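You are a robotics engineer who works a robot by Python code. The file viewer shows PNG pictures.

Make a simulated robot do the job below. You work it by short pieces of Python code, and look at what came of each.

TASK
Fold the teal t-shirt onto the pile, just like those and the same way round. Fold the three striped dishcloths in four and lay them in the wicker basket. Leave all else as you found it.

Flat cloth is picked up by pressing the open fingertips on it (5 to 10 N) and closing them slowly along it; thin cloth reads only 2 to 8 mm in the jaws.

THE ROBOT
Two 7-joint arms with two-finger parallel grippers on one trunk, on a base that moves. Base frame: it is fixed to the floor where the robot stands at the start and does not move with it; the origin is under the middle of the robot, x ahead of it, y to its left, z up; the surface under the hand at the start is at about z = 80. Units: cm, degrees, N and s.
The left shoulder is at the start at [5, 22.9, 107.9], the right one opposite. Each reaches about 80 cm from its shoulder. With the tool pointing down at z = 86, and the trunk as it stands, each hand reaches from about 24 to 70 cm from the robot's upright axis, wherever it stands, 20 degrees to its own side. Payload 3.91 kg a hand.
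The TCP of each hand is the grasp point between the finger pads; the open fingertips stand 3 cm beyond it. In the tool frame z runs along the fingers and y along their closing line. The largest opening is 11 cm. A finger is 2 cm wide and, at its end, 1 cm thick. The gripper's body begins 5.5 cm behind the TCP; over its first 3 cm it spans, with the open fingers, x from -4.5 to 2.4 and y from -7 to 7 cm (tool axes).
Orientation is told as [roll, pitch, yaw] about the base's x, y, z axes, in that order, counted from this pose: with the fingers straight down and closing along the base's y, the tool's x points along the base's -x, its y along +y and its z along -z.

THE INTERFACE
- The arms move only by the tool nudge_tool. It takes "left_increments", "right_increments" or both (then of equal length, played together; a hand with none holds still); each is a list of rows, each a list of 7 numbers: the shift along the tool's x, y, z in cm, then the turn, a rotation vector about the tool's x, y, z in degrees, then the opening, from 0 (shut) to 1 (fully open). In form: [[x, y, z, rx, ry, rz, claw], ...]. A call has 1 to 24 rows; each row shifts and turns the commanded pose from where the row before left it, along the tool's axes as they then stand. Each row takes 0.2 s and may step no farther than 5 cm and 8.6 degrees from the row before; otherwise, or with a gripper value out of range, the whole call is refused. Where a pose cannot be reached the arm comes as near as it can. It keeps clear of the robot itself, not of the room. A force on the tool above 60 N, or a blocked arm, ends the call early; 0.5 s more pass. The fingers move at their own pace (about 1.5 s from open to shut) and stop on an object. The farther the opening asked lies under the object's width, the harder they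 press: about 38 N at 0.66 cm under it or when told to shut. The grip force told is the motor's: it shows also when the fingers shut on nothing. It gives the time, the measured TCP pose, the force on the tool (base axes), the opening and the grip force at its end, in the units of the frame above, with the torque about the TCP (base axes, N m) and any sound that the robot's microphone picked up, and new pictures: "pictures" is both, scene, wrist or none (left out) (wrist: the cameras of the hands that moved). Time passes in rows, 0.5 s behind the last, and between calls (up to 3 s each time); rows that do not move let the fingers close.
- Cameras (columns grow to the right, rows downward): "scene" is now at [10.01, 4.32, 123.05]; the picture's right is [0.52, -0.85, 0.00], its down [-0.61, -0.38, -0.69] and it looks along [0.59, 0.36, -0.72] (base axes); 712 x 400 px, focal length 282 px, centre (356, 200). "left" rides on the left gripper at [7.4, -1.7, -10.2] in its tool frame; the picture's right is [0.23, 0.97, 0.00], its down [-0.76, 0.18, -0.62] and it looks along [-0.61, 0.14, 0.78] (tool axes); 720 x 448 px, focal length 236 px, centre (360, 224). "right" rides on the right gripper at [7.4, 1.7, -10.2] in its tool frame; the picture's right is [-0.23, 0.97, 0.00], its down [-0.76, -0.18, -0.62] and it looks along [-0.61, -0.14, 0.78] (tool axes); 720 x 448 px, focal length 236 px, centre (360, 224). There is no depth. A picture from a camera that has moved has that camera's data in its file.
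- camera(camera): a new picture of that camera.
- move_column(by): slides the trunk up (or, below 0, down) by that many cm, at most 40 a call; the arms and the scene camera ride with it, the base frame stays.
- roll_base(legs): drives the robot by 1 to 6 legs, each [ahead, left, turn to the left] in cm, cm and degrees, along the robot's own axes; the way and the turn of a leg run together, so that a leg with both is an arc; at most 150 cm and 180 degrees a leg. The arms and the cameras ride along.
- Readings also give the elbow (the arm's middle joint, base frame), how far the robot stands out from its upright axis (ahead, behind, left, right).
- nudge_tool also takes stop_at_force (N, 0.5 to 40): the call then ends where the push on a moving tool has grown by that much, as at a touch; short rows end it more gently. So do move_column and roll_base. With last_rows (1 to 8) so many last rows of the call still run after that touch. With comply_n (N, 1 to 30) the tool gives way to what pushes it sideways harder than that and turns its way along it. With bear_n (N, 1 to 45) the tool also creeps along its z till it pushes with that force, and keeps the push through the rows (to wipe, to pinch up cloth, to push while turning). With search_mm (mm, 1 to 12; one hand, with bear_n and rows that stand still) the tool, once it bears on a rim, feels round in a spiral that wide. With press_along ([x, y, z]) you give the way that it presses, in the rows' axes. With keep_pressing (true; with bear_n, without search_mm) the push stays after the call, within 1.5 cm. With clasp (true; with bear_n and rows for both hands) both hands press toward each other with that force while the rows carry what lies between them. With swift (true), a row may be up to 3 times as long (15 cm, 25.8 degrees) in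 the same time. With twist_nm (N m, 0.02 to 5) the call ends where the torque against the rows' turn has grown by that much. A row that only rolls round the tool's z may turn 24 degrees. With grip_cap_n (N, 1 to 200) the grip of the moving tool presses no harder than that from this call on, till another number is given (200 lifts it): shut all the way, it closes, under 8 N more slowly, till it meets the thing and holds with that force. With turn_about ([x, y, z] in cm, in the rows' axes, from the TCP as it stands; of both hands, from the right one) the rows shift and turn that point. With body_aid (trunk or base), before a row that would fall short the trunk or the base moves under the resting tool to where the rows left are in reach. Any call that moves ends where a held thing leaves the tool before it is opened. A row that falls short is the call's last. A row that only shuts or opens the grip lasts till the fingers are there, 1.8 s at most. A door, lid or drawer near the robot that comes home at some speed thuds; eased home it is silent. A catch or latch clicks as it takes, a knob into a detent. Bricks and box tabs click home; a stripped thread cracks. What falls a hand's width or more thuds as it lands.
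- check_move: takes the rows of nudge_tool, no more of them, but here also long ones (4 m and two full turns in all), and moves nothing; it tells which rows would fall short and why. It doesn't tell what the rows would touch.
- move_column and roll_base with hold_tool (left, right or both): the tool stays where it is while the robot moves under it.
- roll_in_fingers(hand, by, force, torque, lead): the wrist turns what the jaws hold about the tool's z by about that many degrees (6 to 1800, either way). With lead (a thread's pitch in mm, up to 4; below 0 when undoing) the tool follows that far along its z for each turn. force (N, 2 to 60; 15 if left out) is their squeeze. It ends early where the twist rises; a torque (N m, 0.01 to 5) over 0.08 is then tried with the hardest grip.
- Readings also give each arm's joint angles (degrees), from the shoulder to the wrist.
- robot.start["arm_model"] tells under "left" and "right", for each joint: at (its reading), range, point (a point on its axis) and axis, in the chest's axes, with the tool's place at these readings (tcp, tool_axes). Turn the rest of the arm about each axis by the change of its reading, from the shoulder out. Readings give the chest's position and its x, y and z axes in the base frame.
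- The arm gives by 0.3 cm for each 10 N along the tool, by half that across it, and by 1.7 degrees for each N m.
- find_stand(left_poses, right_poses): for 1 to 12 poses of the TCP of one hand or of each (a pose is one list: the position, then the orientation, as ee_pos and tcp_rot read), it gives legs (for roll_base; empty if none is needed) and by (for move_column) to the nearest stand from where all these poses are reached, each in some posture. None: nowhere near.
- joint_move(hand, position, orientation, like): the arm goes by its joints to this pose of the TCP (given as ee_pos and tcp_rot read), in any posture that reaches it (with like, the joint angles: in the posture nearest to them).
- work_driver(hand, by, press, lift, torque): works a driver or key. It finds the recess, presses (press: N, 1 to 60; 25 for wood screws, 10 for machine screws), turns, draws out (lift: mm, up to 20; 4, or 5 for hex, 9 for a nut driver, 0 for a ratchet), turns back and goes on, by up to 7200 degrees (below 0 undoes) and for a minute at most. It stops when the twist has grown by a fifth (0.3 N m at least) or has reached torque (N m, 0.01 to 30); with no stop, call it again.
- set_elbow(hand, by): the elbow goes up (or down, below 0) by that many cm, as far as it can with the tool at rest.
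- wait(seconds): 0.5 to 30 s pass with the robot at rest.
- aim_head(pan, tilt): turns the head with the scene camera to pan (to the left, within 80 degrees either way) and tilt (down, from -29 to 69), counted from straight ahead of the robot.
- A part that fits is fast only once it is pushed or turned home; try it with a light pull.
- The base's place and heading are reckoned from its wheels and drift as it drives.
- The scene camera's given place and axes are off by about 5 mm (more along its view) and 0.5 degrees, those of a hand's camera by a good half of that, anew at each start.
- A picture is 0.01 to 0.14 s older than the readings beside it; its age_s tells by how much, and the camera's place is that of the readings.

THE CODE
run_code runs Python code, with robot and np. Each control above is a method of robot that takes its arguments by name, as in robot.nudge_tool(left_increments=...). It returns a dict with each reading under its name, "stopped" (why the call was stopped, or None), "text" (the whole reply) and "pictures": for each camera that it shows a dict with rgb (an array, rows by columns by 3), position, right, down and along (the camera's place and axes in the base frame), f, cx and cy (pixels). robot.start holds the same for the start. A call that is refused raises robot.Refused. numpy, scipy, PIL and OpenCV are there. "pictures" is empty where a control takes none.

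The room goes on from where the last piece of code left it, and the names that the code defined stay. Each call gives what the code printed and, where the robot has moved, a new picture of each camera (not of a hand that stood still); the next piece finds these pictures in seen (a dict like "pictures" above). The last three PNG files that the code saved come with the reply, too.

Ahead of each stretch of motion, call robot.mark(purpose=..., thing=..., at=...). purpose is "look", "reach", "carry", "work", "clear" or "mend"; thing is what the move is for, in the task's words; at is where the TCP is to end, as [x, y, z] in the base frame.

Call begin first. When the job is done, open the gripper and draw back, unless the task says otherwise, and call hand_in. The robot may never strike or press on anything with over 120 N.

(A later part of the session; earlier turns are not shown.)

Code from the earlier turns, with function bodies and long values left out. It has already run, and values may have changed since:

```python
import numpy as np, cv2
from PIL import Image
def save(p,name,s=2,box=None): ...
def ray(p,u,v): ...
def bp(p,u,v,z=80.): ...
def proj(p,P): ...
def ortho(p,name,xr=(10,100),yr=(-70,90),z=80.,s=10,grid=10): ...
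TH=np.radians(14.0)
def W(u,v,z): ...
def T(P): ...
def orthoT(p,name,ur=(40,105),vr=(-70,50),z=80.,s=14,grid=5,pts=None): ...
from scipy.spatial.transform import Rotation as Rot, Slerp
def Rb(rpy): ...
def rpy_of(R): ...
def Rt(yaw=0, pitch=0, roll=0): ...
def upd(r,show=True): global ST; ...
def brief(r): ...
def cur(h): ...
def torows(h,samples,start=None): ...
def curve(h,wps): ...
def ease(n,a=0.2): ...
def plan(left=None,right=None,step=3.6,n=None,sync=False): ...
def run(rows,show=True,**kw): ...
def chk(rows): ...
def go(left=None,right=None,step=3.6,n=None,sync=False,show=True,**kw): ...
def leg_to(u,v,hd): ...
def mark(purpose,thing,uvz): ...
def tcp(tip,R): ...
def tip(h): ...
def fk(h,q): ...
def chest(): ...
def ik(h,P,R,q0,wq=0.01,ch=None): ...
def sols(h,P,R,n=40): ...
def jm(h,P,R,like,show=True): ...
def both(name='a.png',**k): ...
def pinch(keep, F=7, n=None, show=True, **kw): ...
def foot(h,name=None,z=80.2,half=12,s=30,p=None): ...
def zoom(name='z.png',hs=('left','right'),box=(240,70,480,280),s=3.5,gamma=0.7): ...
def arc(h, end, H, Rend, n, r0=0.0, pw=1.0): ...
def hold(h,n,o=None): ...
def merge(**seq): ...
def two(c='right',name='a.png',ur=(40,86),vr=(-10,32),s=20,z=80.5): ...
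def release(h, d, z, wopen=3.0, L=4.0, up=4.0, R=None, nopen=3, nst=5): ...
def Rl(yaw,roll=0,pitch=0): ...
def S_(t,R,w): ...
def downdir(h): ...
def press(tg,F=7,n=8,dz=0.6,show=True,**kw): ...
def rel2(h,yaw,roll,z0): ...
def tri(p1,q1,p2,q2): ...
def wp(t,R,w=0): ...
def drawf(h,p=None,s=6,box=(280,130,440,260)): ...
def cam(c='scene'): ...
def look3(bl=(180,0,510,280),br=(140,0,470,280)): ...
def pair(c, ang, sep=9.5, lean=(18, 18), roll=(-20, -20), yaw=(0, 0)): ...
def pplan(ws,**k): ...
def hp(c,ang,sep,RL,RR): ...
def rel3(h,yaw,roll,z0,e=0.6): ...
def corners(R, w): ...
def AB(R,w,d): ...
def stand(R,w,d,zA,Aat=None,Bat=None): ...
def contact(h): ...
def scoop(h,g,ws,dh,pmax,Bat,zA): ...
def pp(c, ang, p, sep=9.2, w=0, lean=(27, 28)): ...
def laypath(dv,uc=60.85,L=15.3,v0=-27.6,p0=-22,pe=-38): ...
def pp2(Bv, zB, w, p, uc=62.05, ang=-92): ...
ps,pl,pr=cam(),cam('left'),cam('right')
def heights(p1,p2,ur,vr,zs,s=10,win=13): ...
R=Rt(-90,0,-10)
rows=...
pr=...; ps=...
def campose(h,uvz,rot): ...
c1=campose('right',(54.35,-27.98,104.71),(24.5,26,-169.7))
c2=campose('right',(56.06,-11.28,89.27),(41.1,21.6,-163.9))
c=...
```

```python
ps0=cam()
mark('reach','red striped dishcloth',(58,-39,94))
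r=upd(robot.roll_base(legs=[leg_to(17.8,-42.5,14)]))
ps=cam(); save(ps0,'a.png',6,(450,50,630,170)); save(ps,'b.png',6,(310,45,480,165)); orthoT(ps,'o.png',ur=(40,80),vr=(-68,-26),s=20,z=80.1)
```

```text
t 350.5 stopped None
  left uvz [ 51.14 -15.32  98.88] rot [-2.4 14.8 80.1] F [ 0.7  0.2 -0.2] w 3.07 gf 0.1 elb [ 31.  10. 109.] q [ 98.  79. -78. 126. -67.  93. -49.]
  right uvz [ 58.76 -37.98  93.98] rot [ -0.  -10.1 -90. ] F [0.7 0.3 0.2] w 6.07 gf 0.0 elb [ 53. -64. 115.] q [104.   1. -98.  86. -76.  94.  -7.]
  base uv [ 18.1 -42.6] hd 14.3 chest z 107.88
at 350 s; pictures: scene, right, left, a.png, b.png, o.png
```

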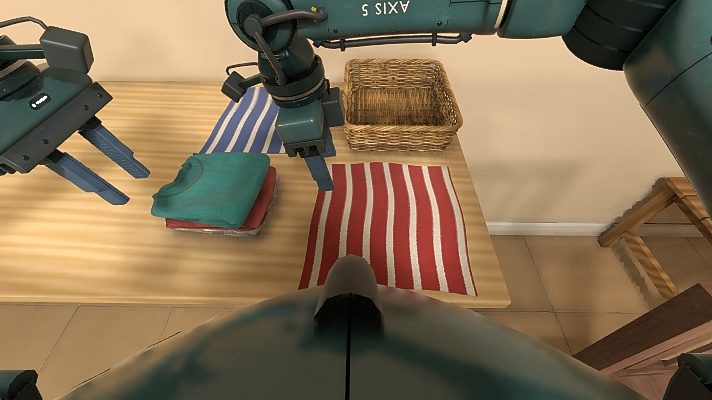

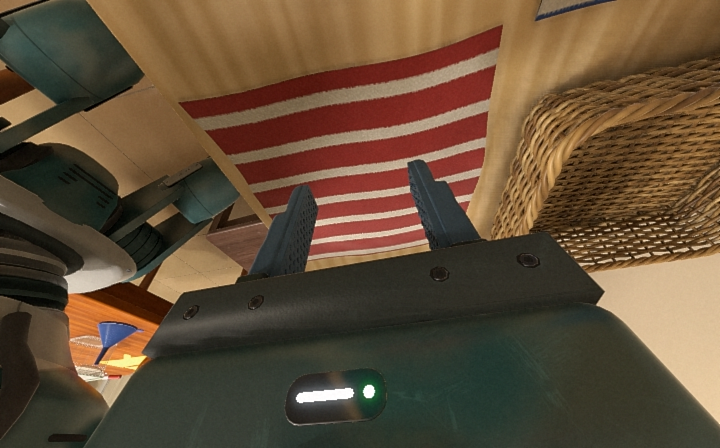

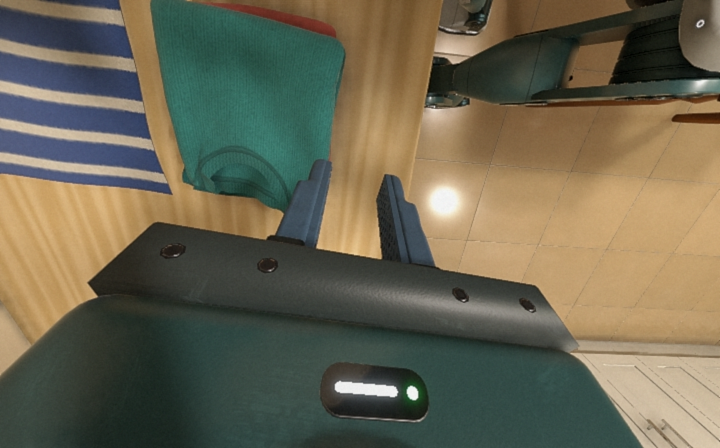

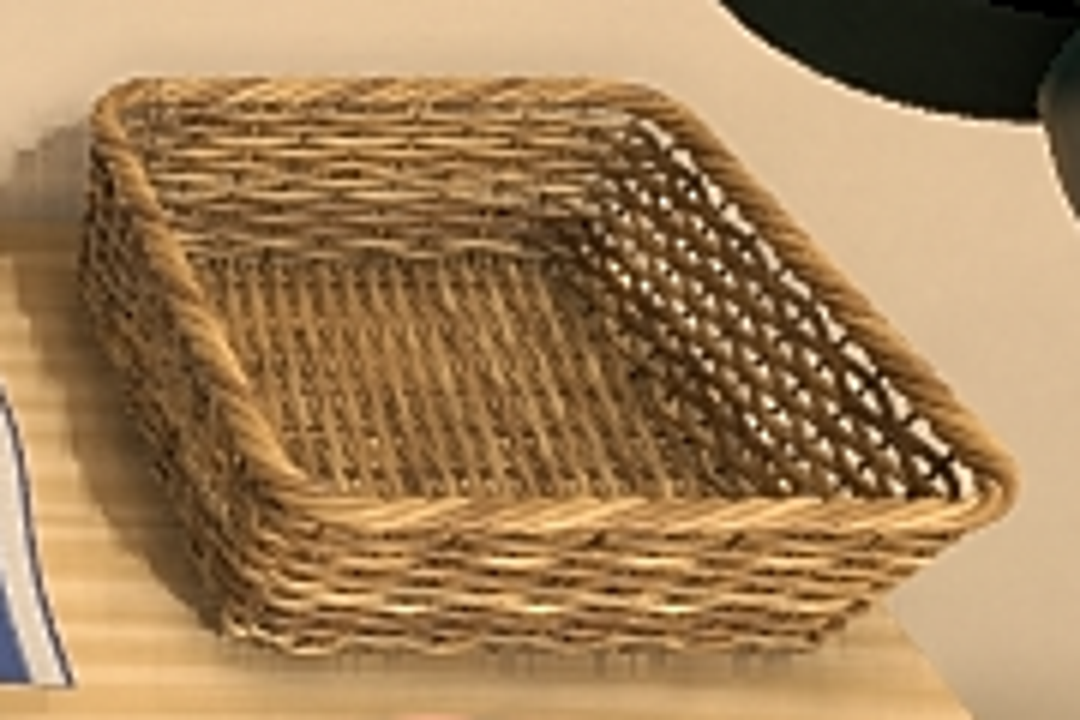

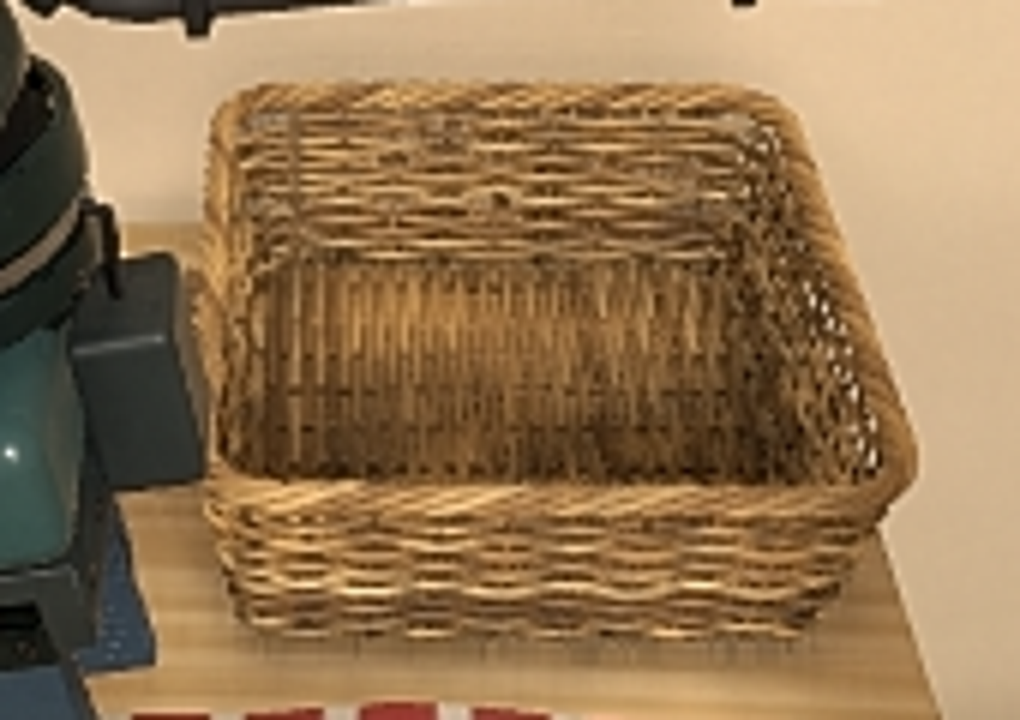

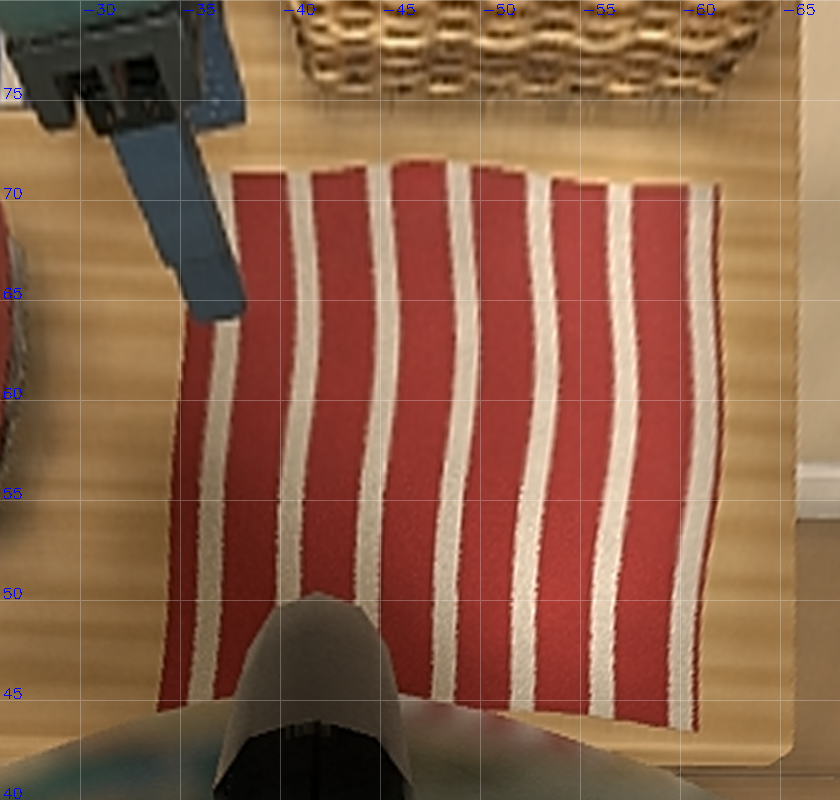

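```python
for n,a,b in(('NR',(995,495),(895,480)),('NL',(300,500),(225,490)),('FL',(112,100),(234,105)),('FR',(660,100),(780,108)),('botFR',(565,262),(725,265))):
    print(n,tri(ps0,(450+a[0]/6,50+a[1]/6),ps,(310+b[0]/6,45+b[1]/6)))
RL=Rt(89,-2,-10); RR=Rt(-96,-2,10)
rows=plan(left=[wp((48,-28,92),Rt(85,0,-12),2.8),wp((45.4,-36,84),RL,2.8)],right=[wp((52,-52,89),Rt(-93,0,3),3.5),wp((44.7,-59,84),RR,2.8)])
c=chk(rows)
if 'every row' in c['text']:
    mark('reach','red striped dishcloth',(44.7,-59.5,87)); r=run(rows); both('f.png',z=80.1,half=8,s=45)
```

```text
NR (array([ 75. , -63.1,  87.3]), 0.04)
NL (array([ 75.4, -40.9,  86.8]), 0.23)
FL (array([100.2, -40.9,  87.6]), 0.15)
FR (array([100.9, -64.1,  87.1]), 0.16)
botFR (array([ 99.3, -62.8,  80.8]), 0.04)
rows 9 | right hand would fall short: row 8, 9 (row 8: joint 4 at its end (1 is at the shoulder); short by 0.4 cm and 0.0 degrees; the last pose is in reach with the trunk moved by 10.0 cm; with body_aid the robot looks for a place from which the rows are in reach)
at 350 s; pictures: scene
```

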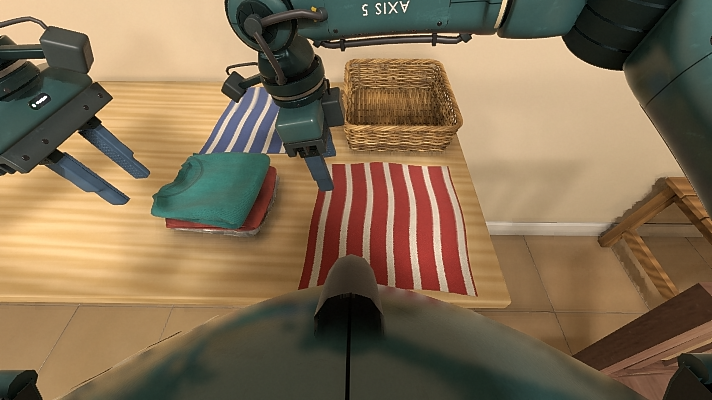

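```python
RL=Rt(89,-2,-6)
for ro in (0,-4,-8):
    RR=Rt(-96,-2,ro)
    rows=plan(left=[wp((48,-28,92),Rt(85,0,-12),2.8),wp((45.4,-36,83.5),RL,2.8)],right=[wp((52,-52,89),Rt(-93,0,-6),3.5),wp((44.7,-59,83.5),RR,2.8)])
    c=chk(rows)
    if 'every row' in c['text']:
        mark('reach','red striped dishcloth',(44.7,-59,86.5)); r=run(rows); both('f.png',z=80.1,half=8,s=45); break
```

```text
rows 9 | right hand would fall short: row 9 (row 9: joint 4 at its end (1 is at the shoulder); short by 0.9 cm and 1.0 degrees; the last pose is in reach with the trunk moved by 5.0 cm; with body_aid the robot looks for a place from which the rows are in reach)
rows 9 | every row is in reach
t 352.8 stopped None
  left uvz [ 45.3  -35.7   86.47] rot [-2.1  6.  88.7] F [0.4 0.1 0.1] w 2.77 gf 0.0 elb [ 50.  -4. 107.] q [ 89.  34. -95. 138. -98.  82.  13.]
  right uvz [ 44.75 -58.71  86.41] rot [  2.2  -3.9 -96.1] F [0.3 0.  0.1] w 2.85 gf 0.0 elb [ 46. -87. 111.] q [ 101.   46. -107.  144.  -94.   83.   13.]
  base uv [ 18.1 -42.6] hd 14.3 chest z 107.78
  > left joints allow a turn about the tool's z of: [180.0, -160.0]
  > right joints allow a turn about the tool's z of: [0.0, 0.0]
at 353 s; pictures: scene, right, left, f.png
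```

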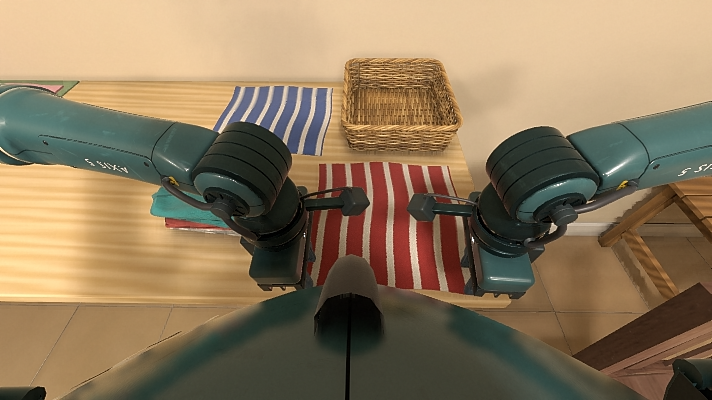

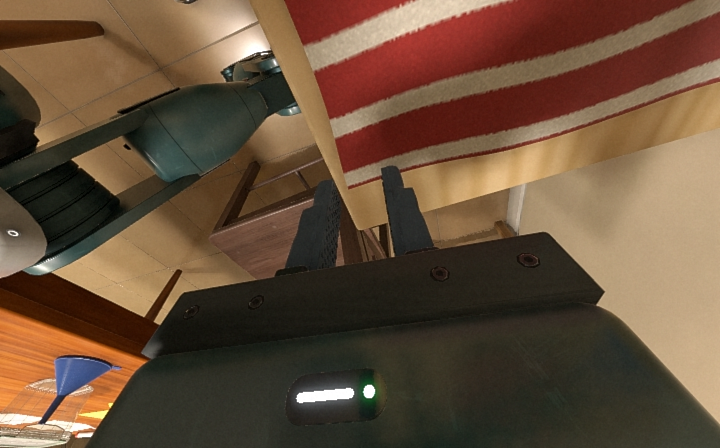

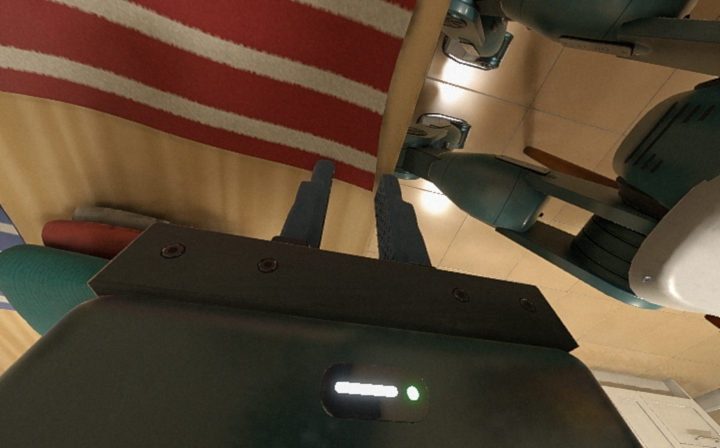

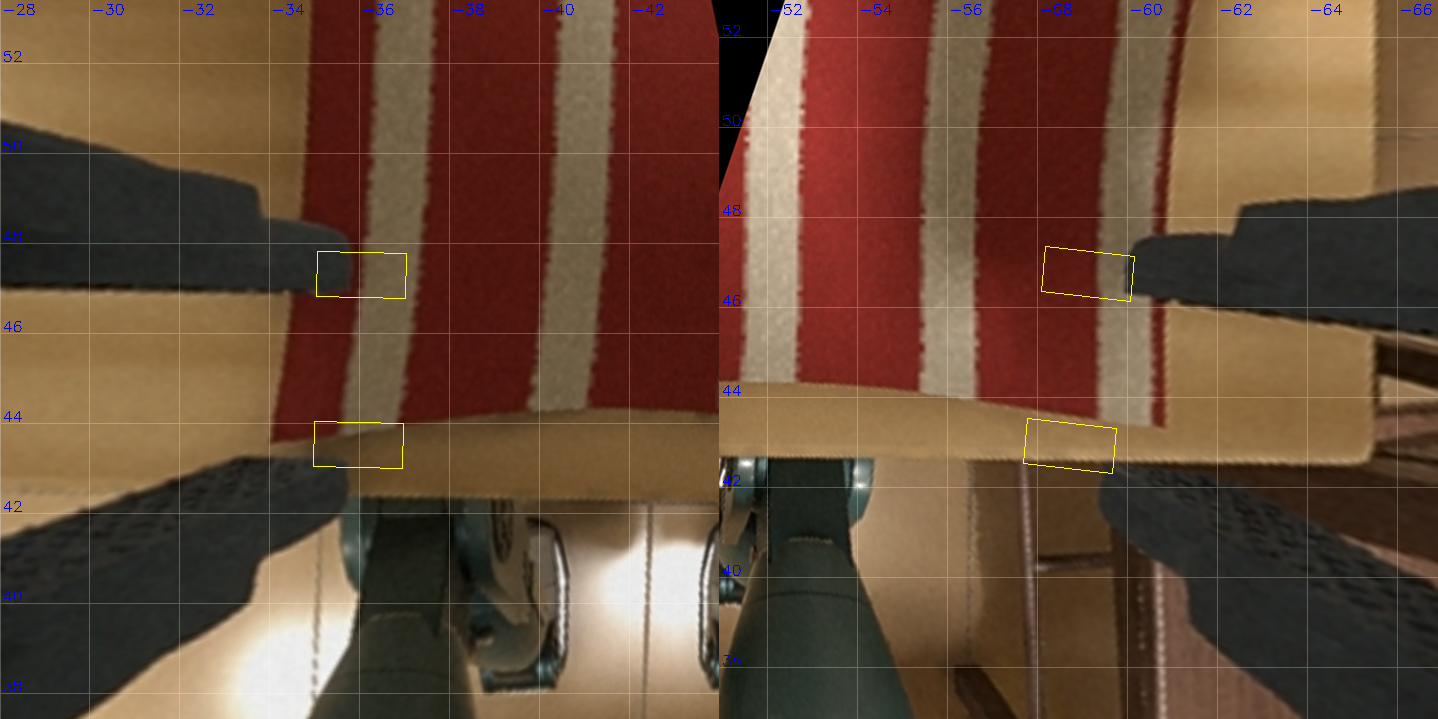

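```python
RL=Rt(92,-2,-4); RR=Rt(-97,-2,-5)
mark('reach','red striped dishcloth',(44.6,-59,83.1))
r=go(left=[wp((44.8,-35.9,80.7),RL,2.8)],right=[wp((44.62,-59.2,80.7),RR,2.8)],n=3,show=False)
r=press({'left':None,'right':None},F=6,n=5,dz=0.55,show=False); print(tip('left'),tip('right'))
r=pinch({'left':(1,0.03),'right':(0.99,-0.12)},F=6); print(tip('left'),tip('right'))
zoom('z.png')
```

```text
[ 44.75068721 -35.94667372  80.18913092] [ 44.52337821 -59.24784144  80.25365738]
t 361.6 stopped None
  left uvz [ 45.84 -35.74  83.22] rot [-2.   4.2 92. ] F [-0.3  0.5  7.4] w 0.37 gf 4.7 elb [ 50.  -5. 105.] q [  85.   32.  -99.  135. -104.   81.   16.]
  right uvz [ 45.58 -59.06  83.24] rot [  2.9  -4.4 -96.9] F [-0.1  1.7  5.8] w 0.22 gf 38.1 elb [ 46. -87. 110.] q [  96.   46. -111.  142. -102.   82.   13.]
  base uv [ 18.1 -42.6] hd 14.3 chest z 107.8
  > left joints allow a turn about the tool's z of: [190.0, -160.0]
  > right joints allow a turn about the tool's z of: [160.0, -190.0]
[ 45.95717239 -35.95837956  80.22987918] [ 45.69892222 -59.30656807  80.25267235]
at 362 s; pictures: scene, right, left, z.png
```

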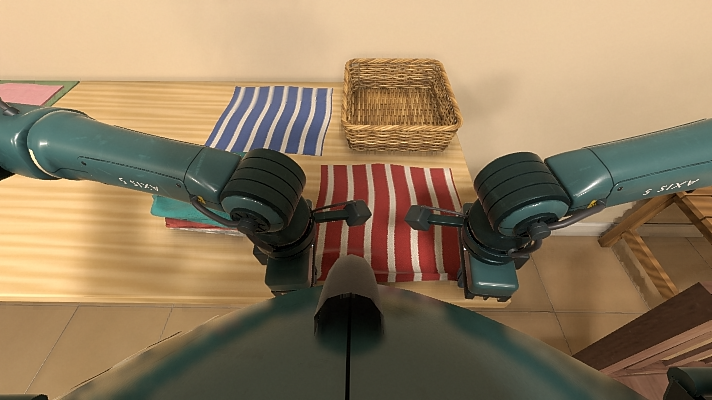

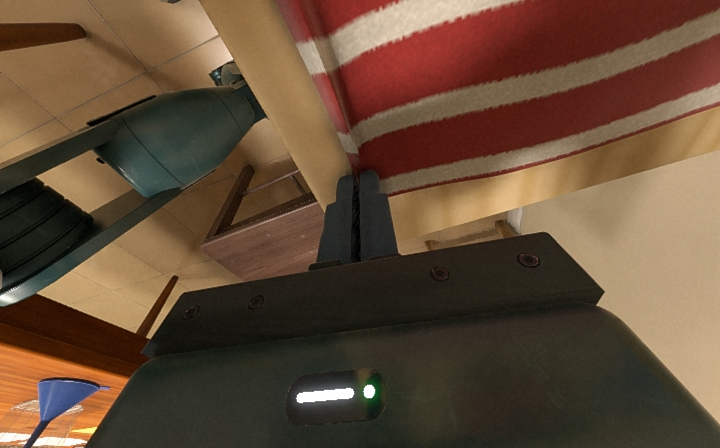

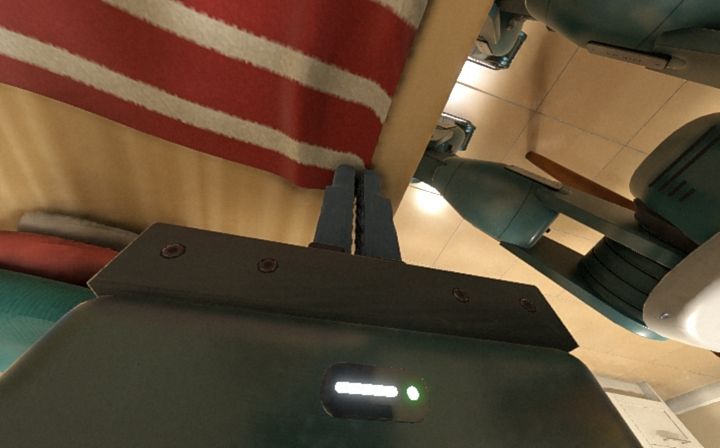

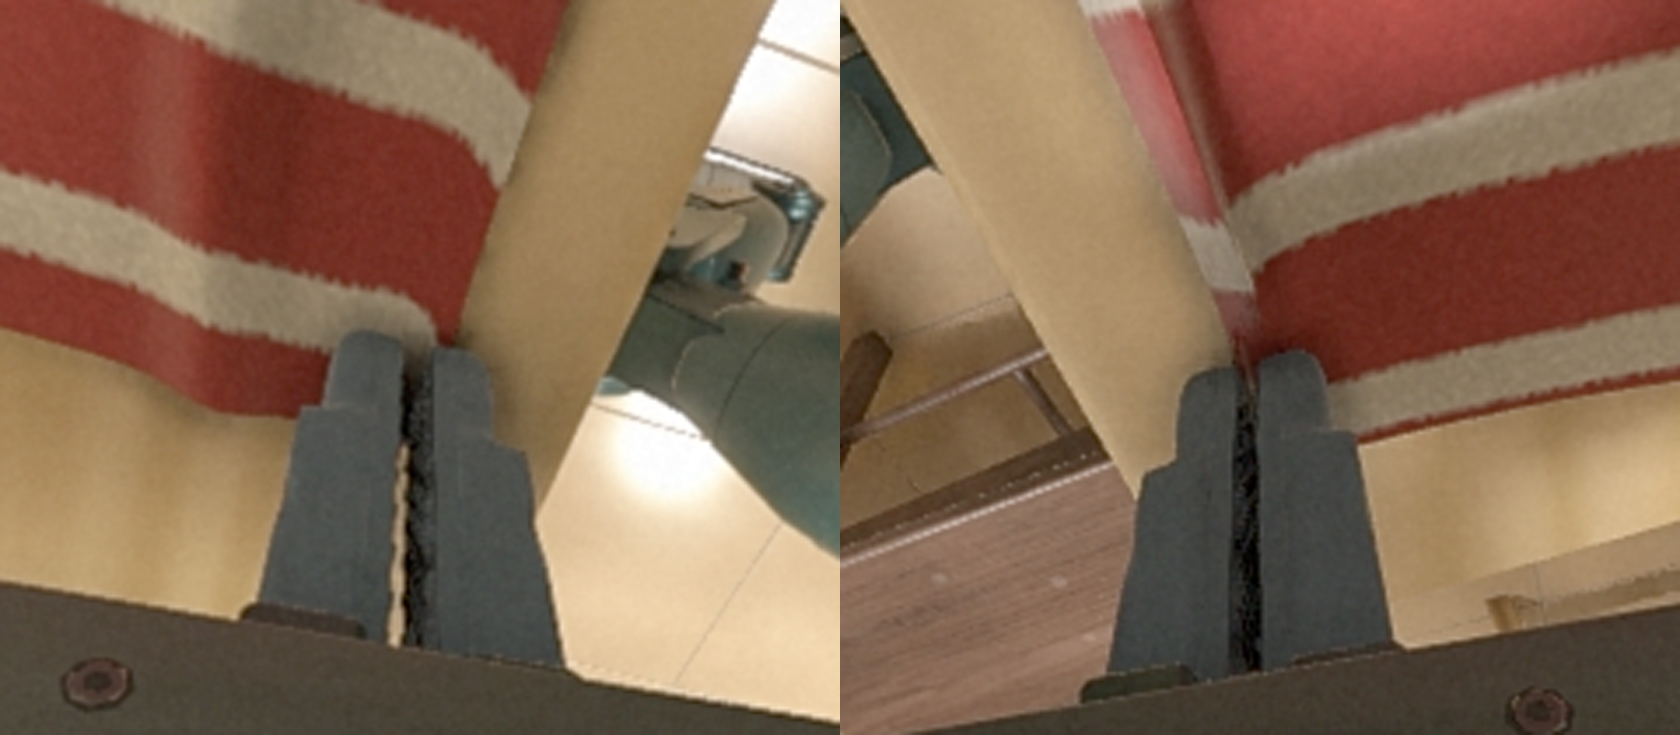

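```python
mark('work','red striped dishcloth',(47,-59.3,88))
RL=Rt(90,0,-4); RR=Rt(-93,0,-5)
r=go(left=[wp((46.8,-36.05,84.5),RL,0)],right=[wp((46.6,-59.3,84.5),RR,0)],n=4)
zoom('z.png',box=(220,40,500,260),s=2.9); save(cam(),'s.png',5,(280,140,500,310))
```

```text
t 362.8 stopped None
  left uvz [ 46.77 -35.82  87.29] rot [-0.1  3.7 90. ] F [ 0.3 -0.7 -0.1] w 0.15 gf 38.3 elb [ 50.  -5. 108.] q [ 90.  33. -93. 133. -93.  84.  10.]
  right uvz [ 46.67 -59.1   87.31] rot [  0.2  -5.2 -93.3] F [0.4 1.3 0.1] w 0.22 gf 38.0 elb [ 45. -87. 112.] q [ 101.   47. -105.  139.  -90.   85.    5.]
  base uv [ 18.1 -42.6] hd 14.3 chest z 107.77
  > left joints allow a turn about the tool's z of: [180.0, -160.0]
  > right joints allow a turn about the tool's z of: [160.0, -170.0]
at 363 s; pictures: scene, right, left, z.png, s.png
```

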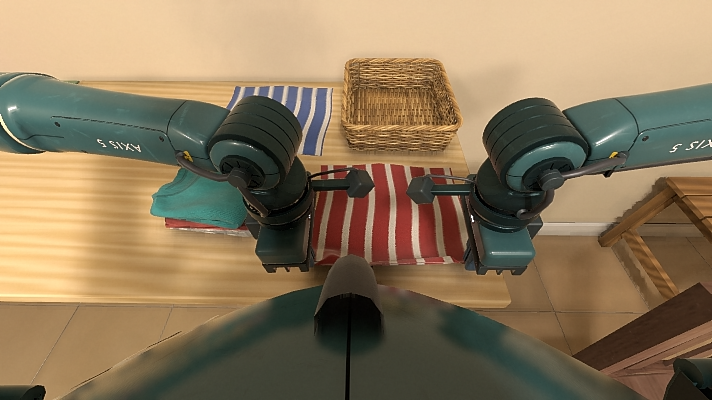

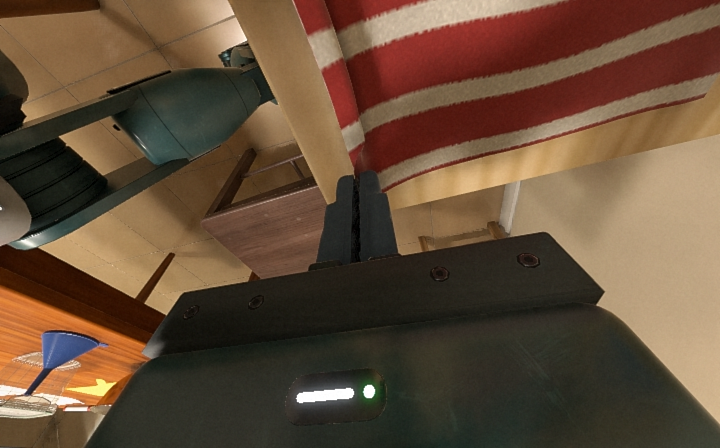

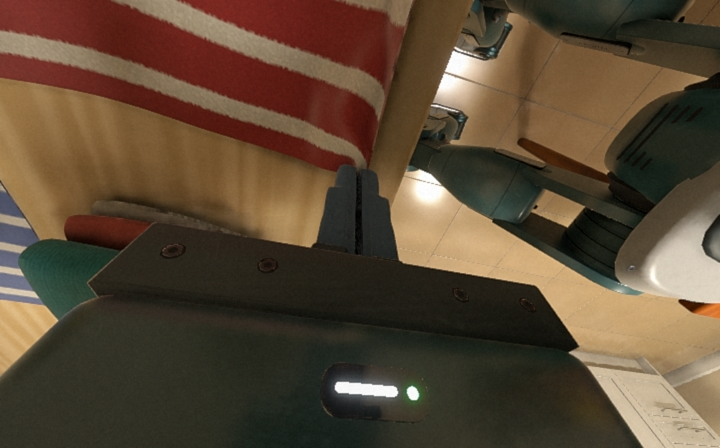

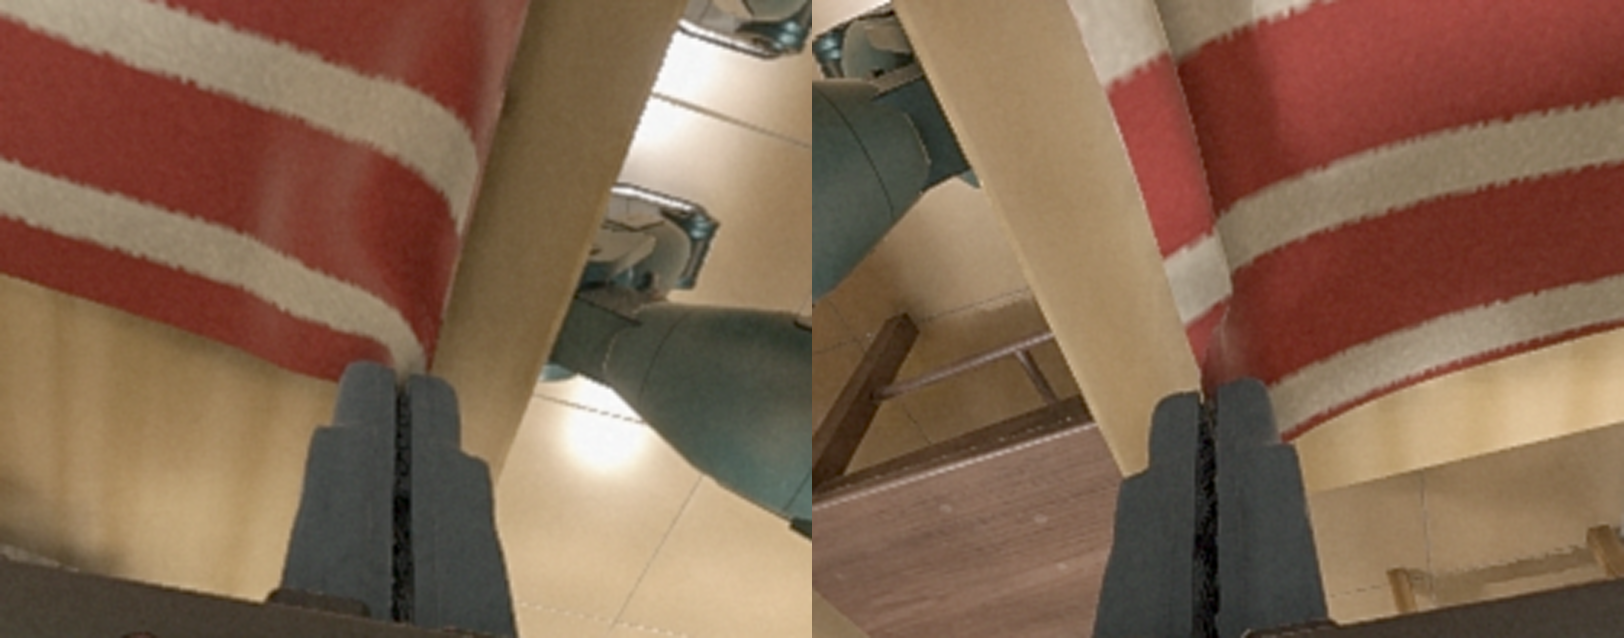

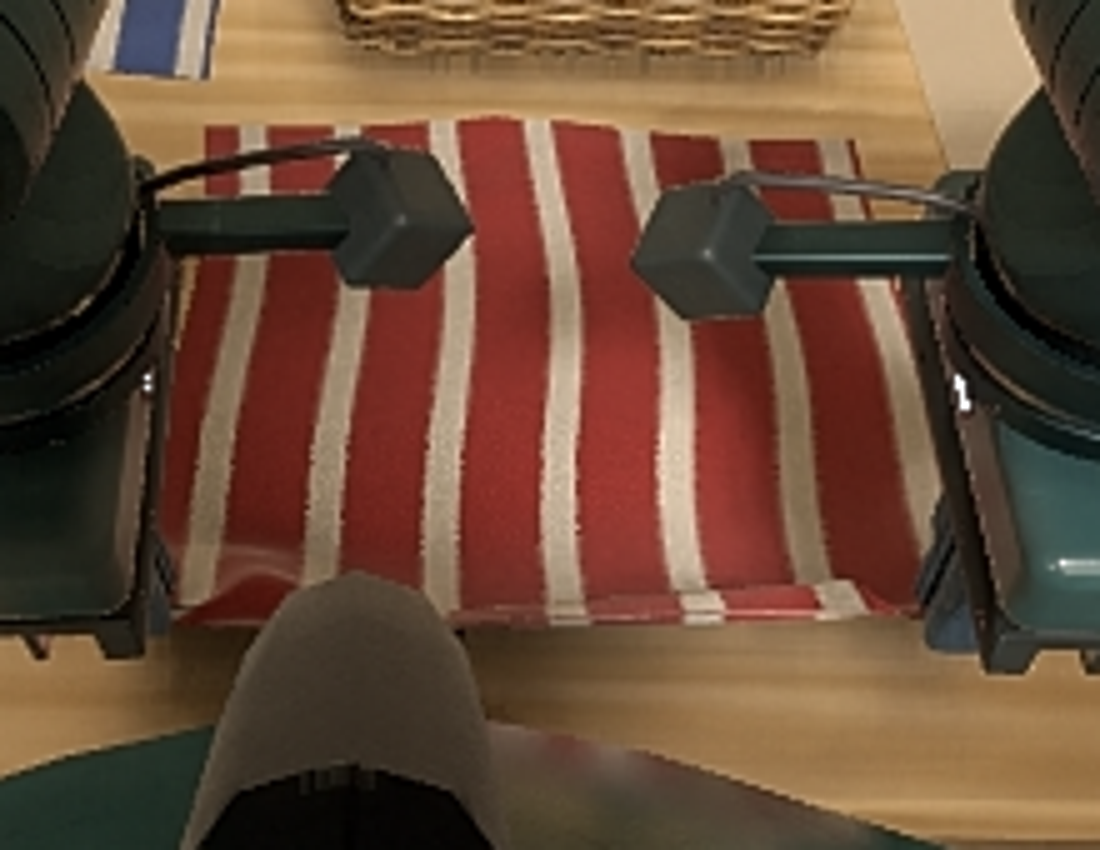

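```python
mark('work','red striped dishcloth',(52,-59.3,96))
r=go(left=[wp((47.7,-36.1,90),RL,0),wp((49.5,-36.15,94),Rt(90,3,-4),0),wp((52,-36.2,94.3),Rt(90,5,-4),0)],right=[wp((47.8,-59.3,89.2),RR,0),wp((49.7,-59.35,92.8),Rt(-92,3,-3),0),wp((52,-59.4,93),Rt(-91,5,-2),0)],step=2.2,sync=True)
ps,pl,pr=cam(),cam('left'),cam('right')
Image.fromarray(np.hstack([orthoT(p,None,ur=(42,74),vr=(-64,-30),s=15,z=80.1,grid=2) for p in(ps,pl,pr)])).save('o.png'); save(ps,'s.png',5,(280,110,500,310))
```

```text
t 364.7 stopped None
  left uvz [ 52.4  -35.95  97.22] rot [ 5.3  3.9 90.5] F [ 0.6 -1.  -0.8] w 0.15 gf 37.8 elb [ 50.  -5. 112.] q [ 98.  32. -83. 117. -73.  93.  -3.]
  right uvz [ 52.25 -59.32  95.91] rot [ -4.9  -2.1 -91. ] F [-0.2  1.3 -0.2] w 0.22 gf 38.2 elb [ 44. -87. 115.] q [108.  48. -96. 124. -72.  92. -14.]
  base uv [ 18.1 -42.6] hd 14.3 chest z 108.0
  > left joints allow a turn about the tool's z of: [170.0, -220.0]
  > right joints allow a turn about the tool's z of: [190.0, -160.0]
at 365 s; pictures: scene, right, left, o.png, s.png
```

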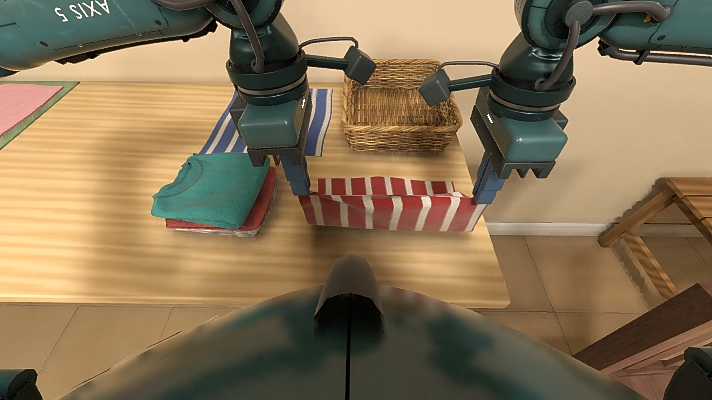

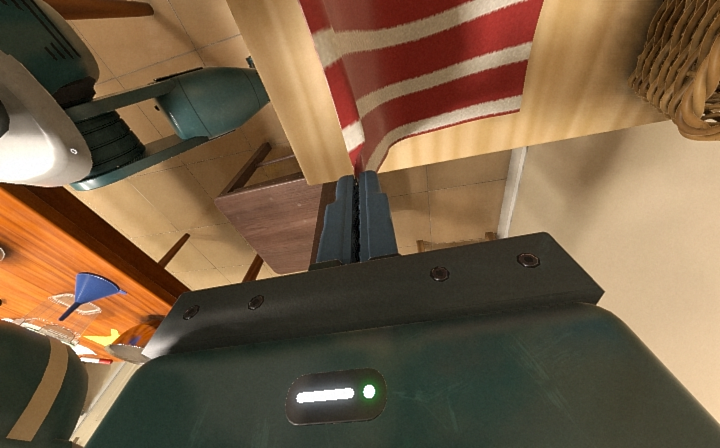

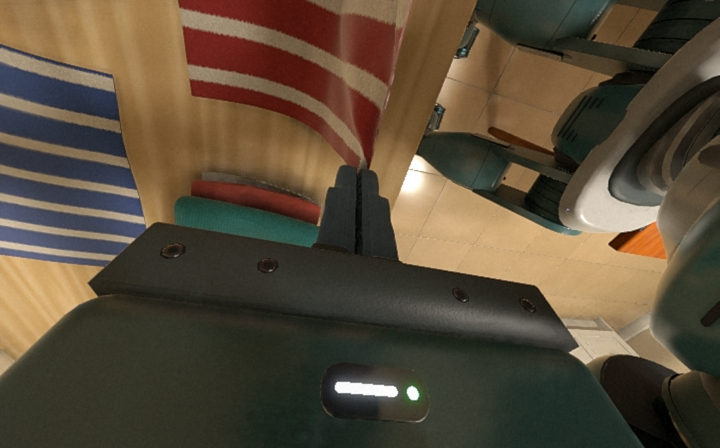

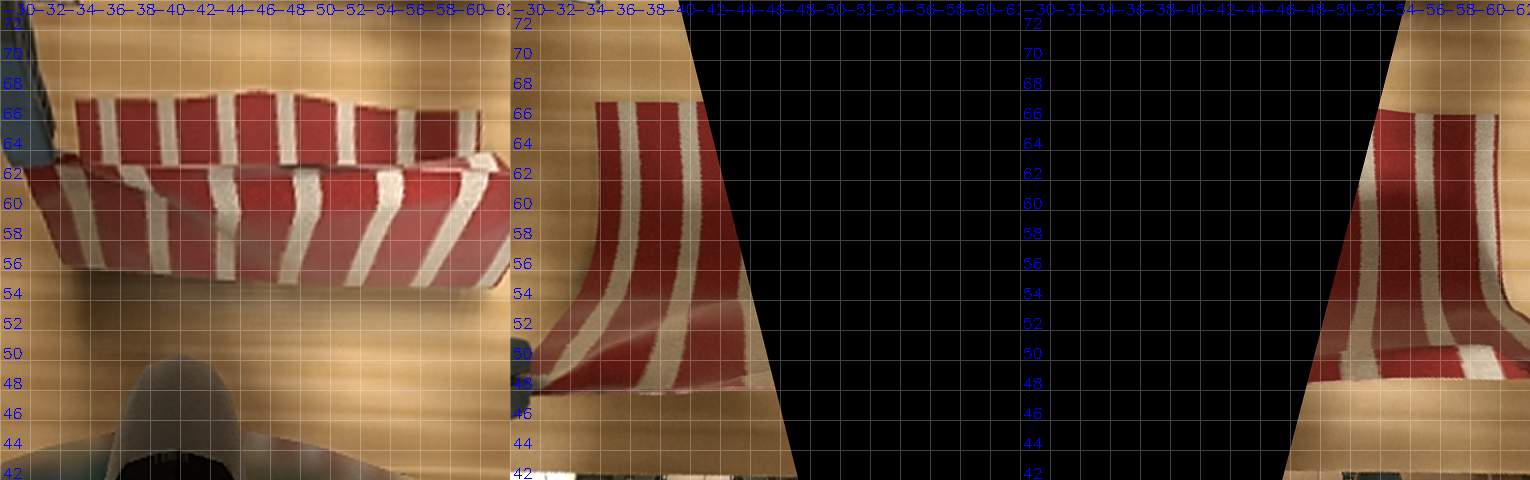

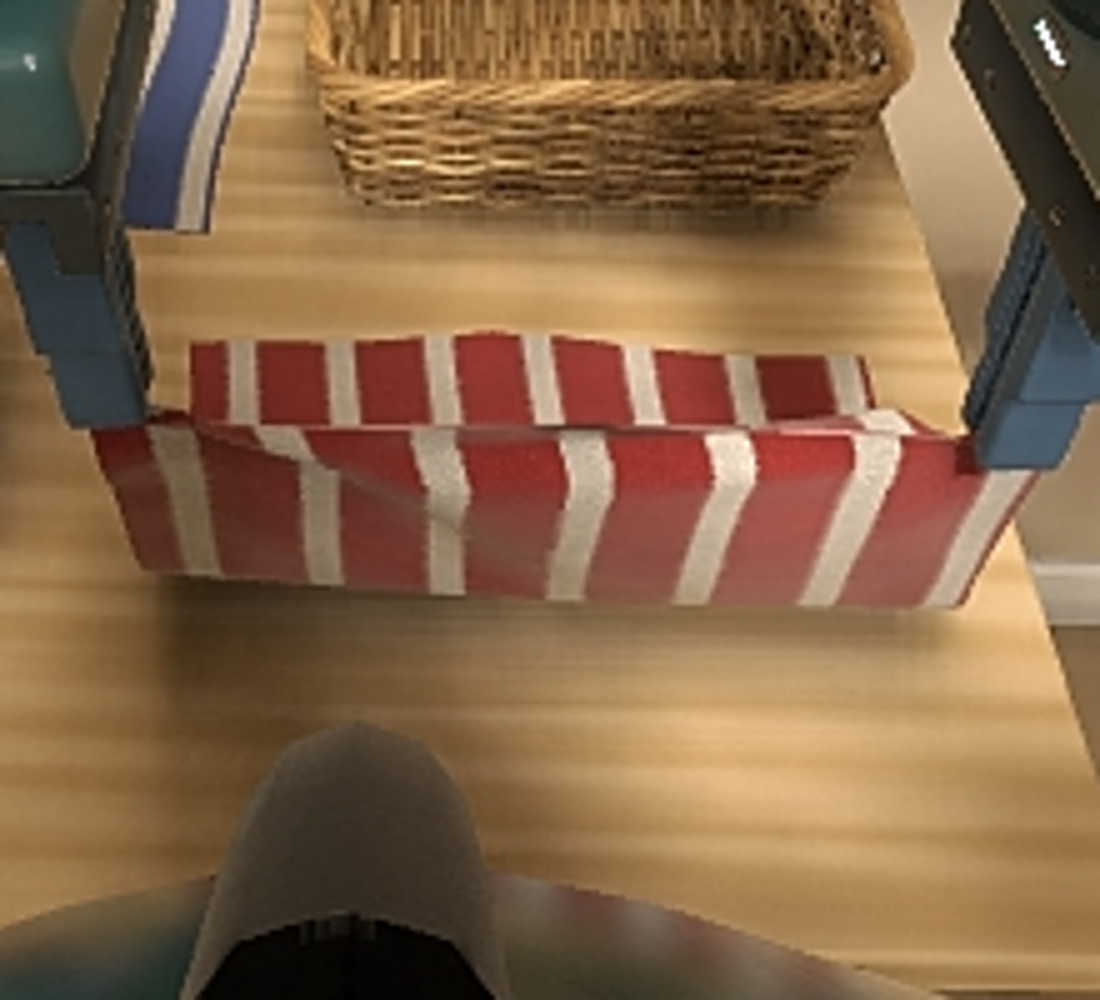

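```python
mark('work','red striped dishcloth',(64.2,-60.5,84))
r=go(left=[wp((58,-36.6,92.3),Rt(90,6,-6),0),wp((63.3,-37.05,87.3),Rt(89,8,-6),0),wp((65.6,-37.25,83),Rt(88,10,-6),0),wp((66.0,-37.3,81.1),Rt(88,10,-6),0)],
     right=[wp((57.3,-59.8,91),Rt(-91,5,0),0),wp((61.8,-60.2,86.5),Rt(-91,5,2),0),wp((63.8,-60.4,82.8),Rt(-91,4,3),0),wp((64.1,-60.45,81.1),Rt(-91,4,3),0)],step=2.2,sync=True)
print(tip('left'),tip('right')); both('f.png',z=80.3,half=8,s=45); zoom('z.png')
```

```text
t 367.3 stopped None
  left uvz [ 66.48 -37.13  84.07] rot [ 9.8  6.5 88.6] F [ 0.2 -0.7 -0.6] w 0.15 gf 37.8 elb [ 53. -11. 105.] q [ 84.  21. -90.  80. -84.  87. -34.]
  right uvz [ 64.26 -60.55  84.14] rot [ -4.2   2.8 -91.2] F [0.4 1.2 0.7] w 0.22 gf 37.7 elb [ 47. -85. 109.] q [  93.   42. -103.   98.  -84.   79.  -34.]
  base uv [ 18.1 -42.6] hd 14.3 chest z 107.91
  > left joints allow a turn about the tool's z of: [130.0, -210.0]
  > right joints allow a turn about the tool's z of: [220.0, -130.0]
[ 65.96445793 -37.44861525  81.13277934] [ 64.04272027 -60.40373924  81.15162854]
at 367 s; pictures: scene, right, left, f.png, z.png
```

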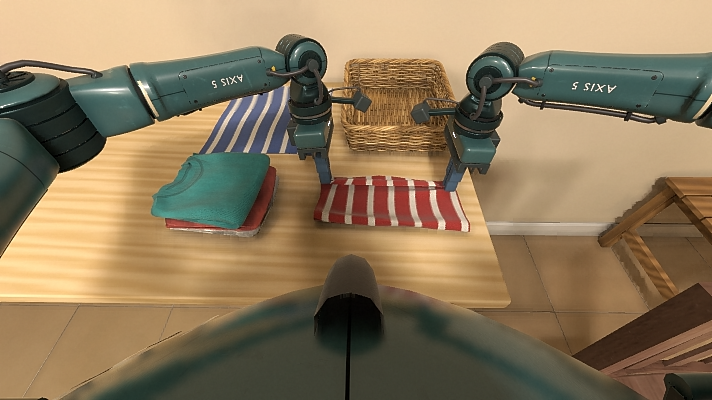

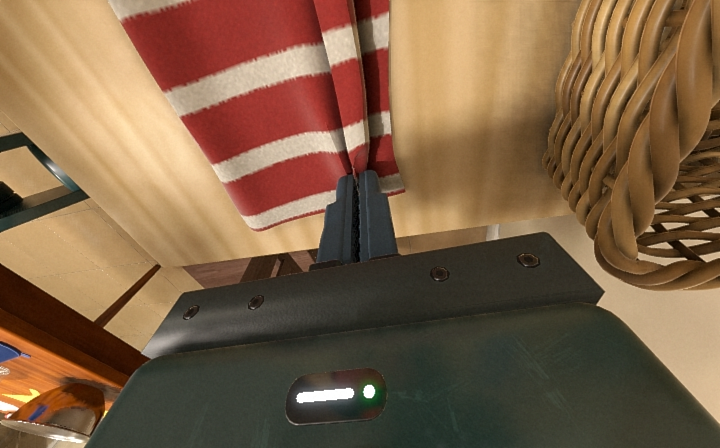

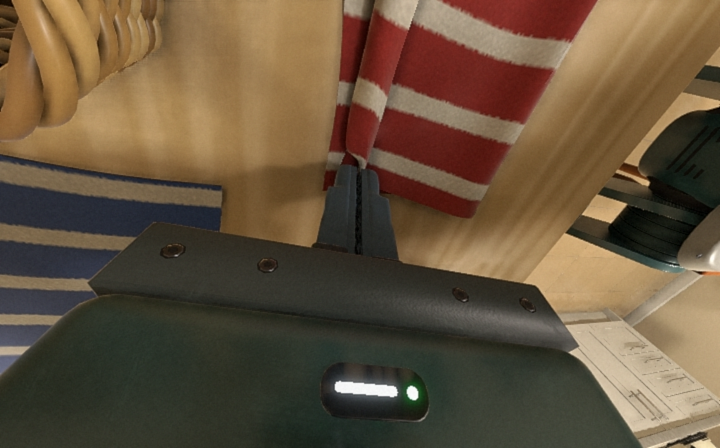

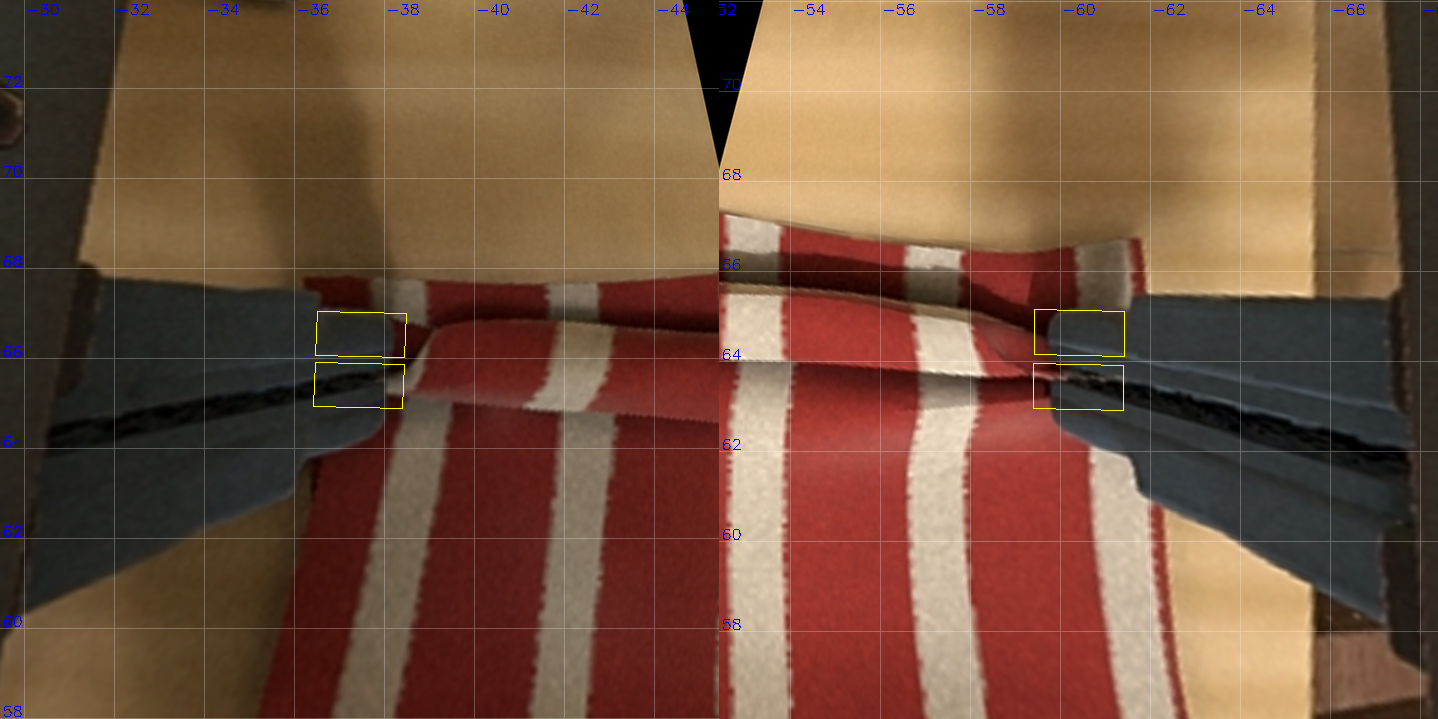

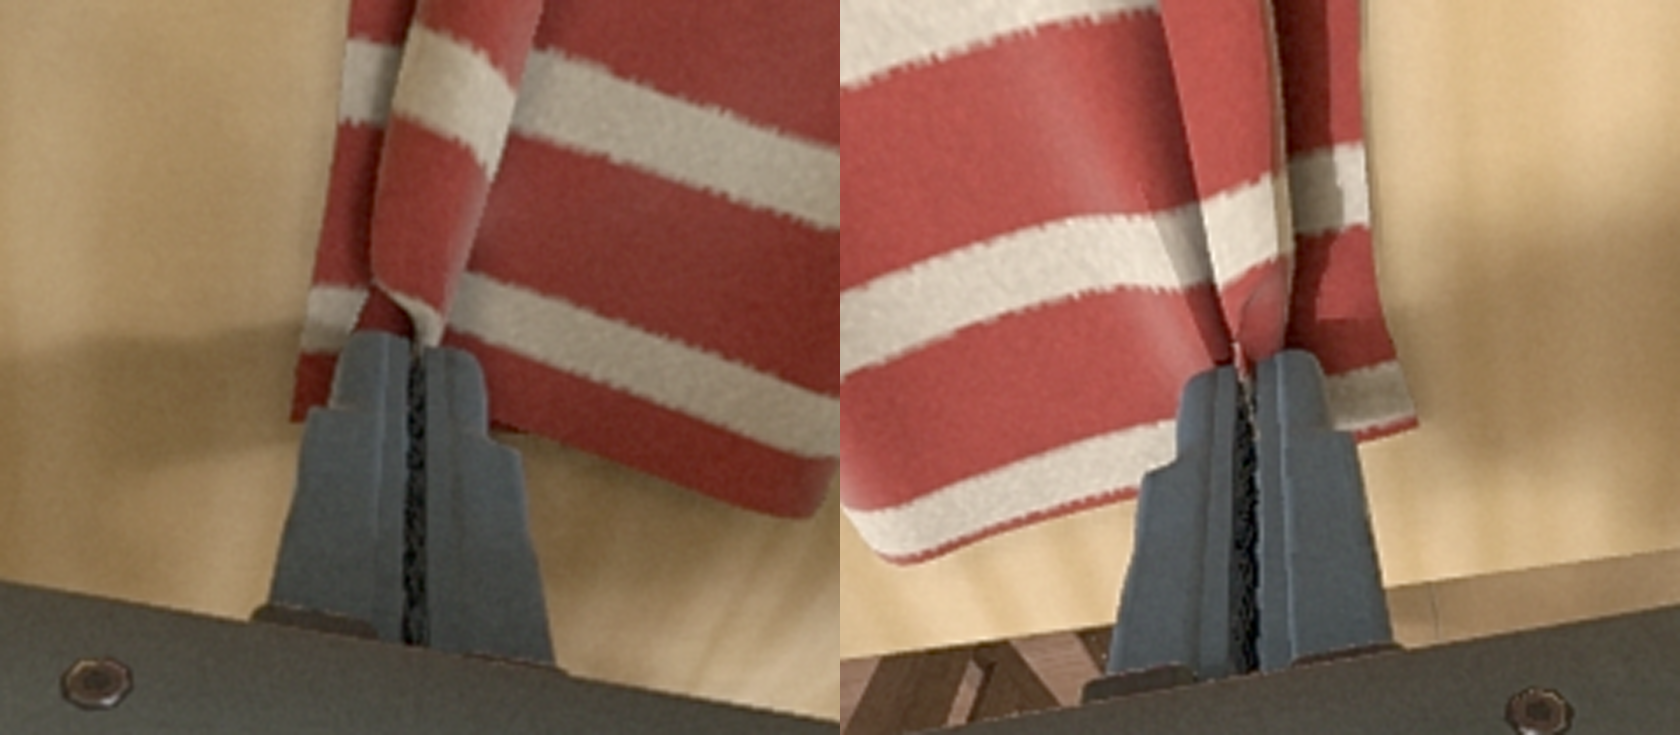

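```python
r=go(left=[wp((67.3,-37.6,81.1),Rt(88,10,-6),0)],right=[wp((65.4,-60.4,81.1),Rt(-91,4,3),0)],n=3,show=False)
both('f.png',z=80.3,half=8,s=45); zoom('z.png'); save(cam(),'s.png',6,(295,150,485,250))
```

```text
at 368 s; pictures: scene, right, left, f.png, z.png, s.png
```

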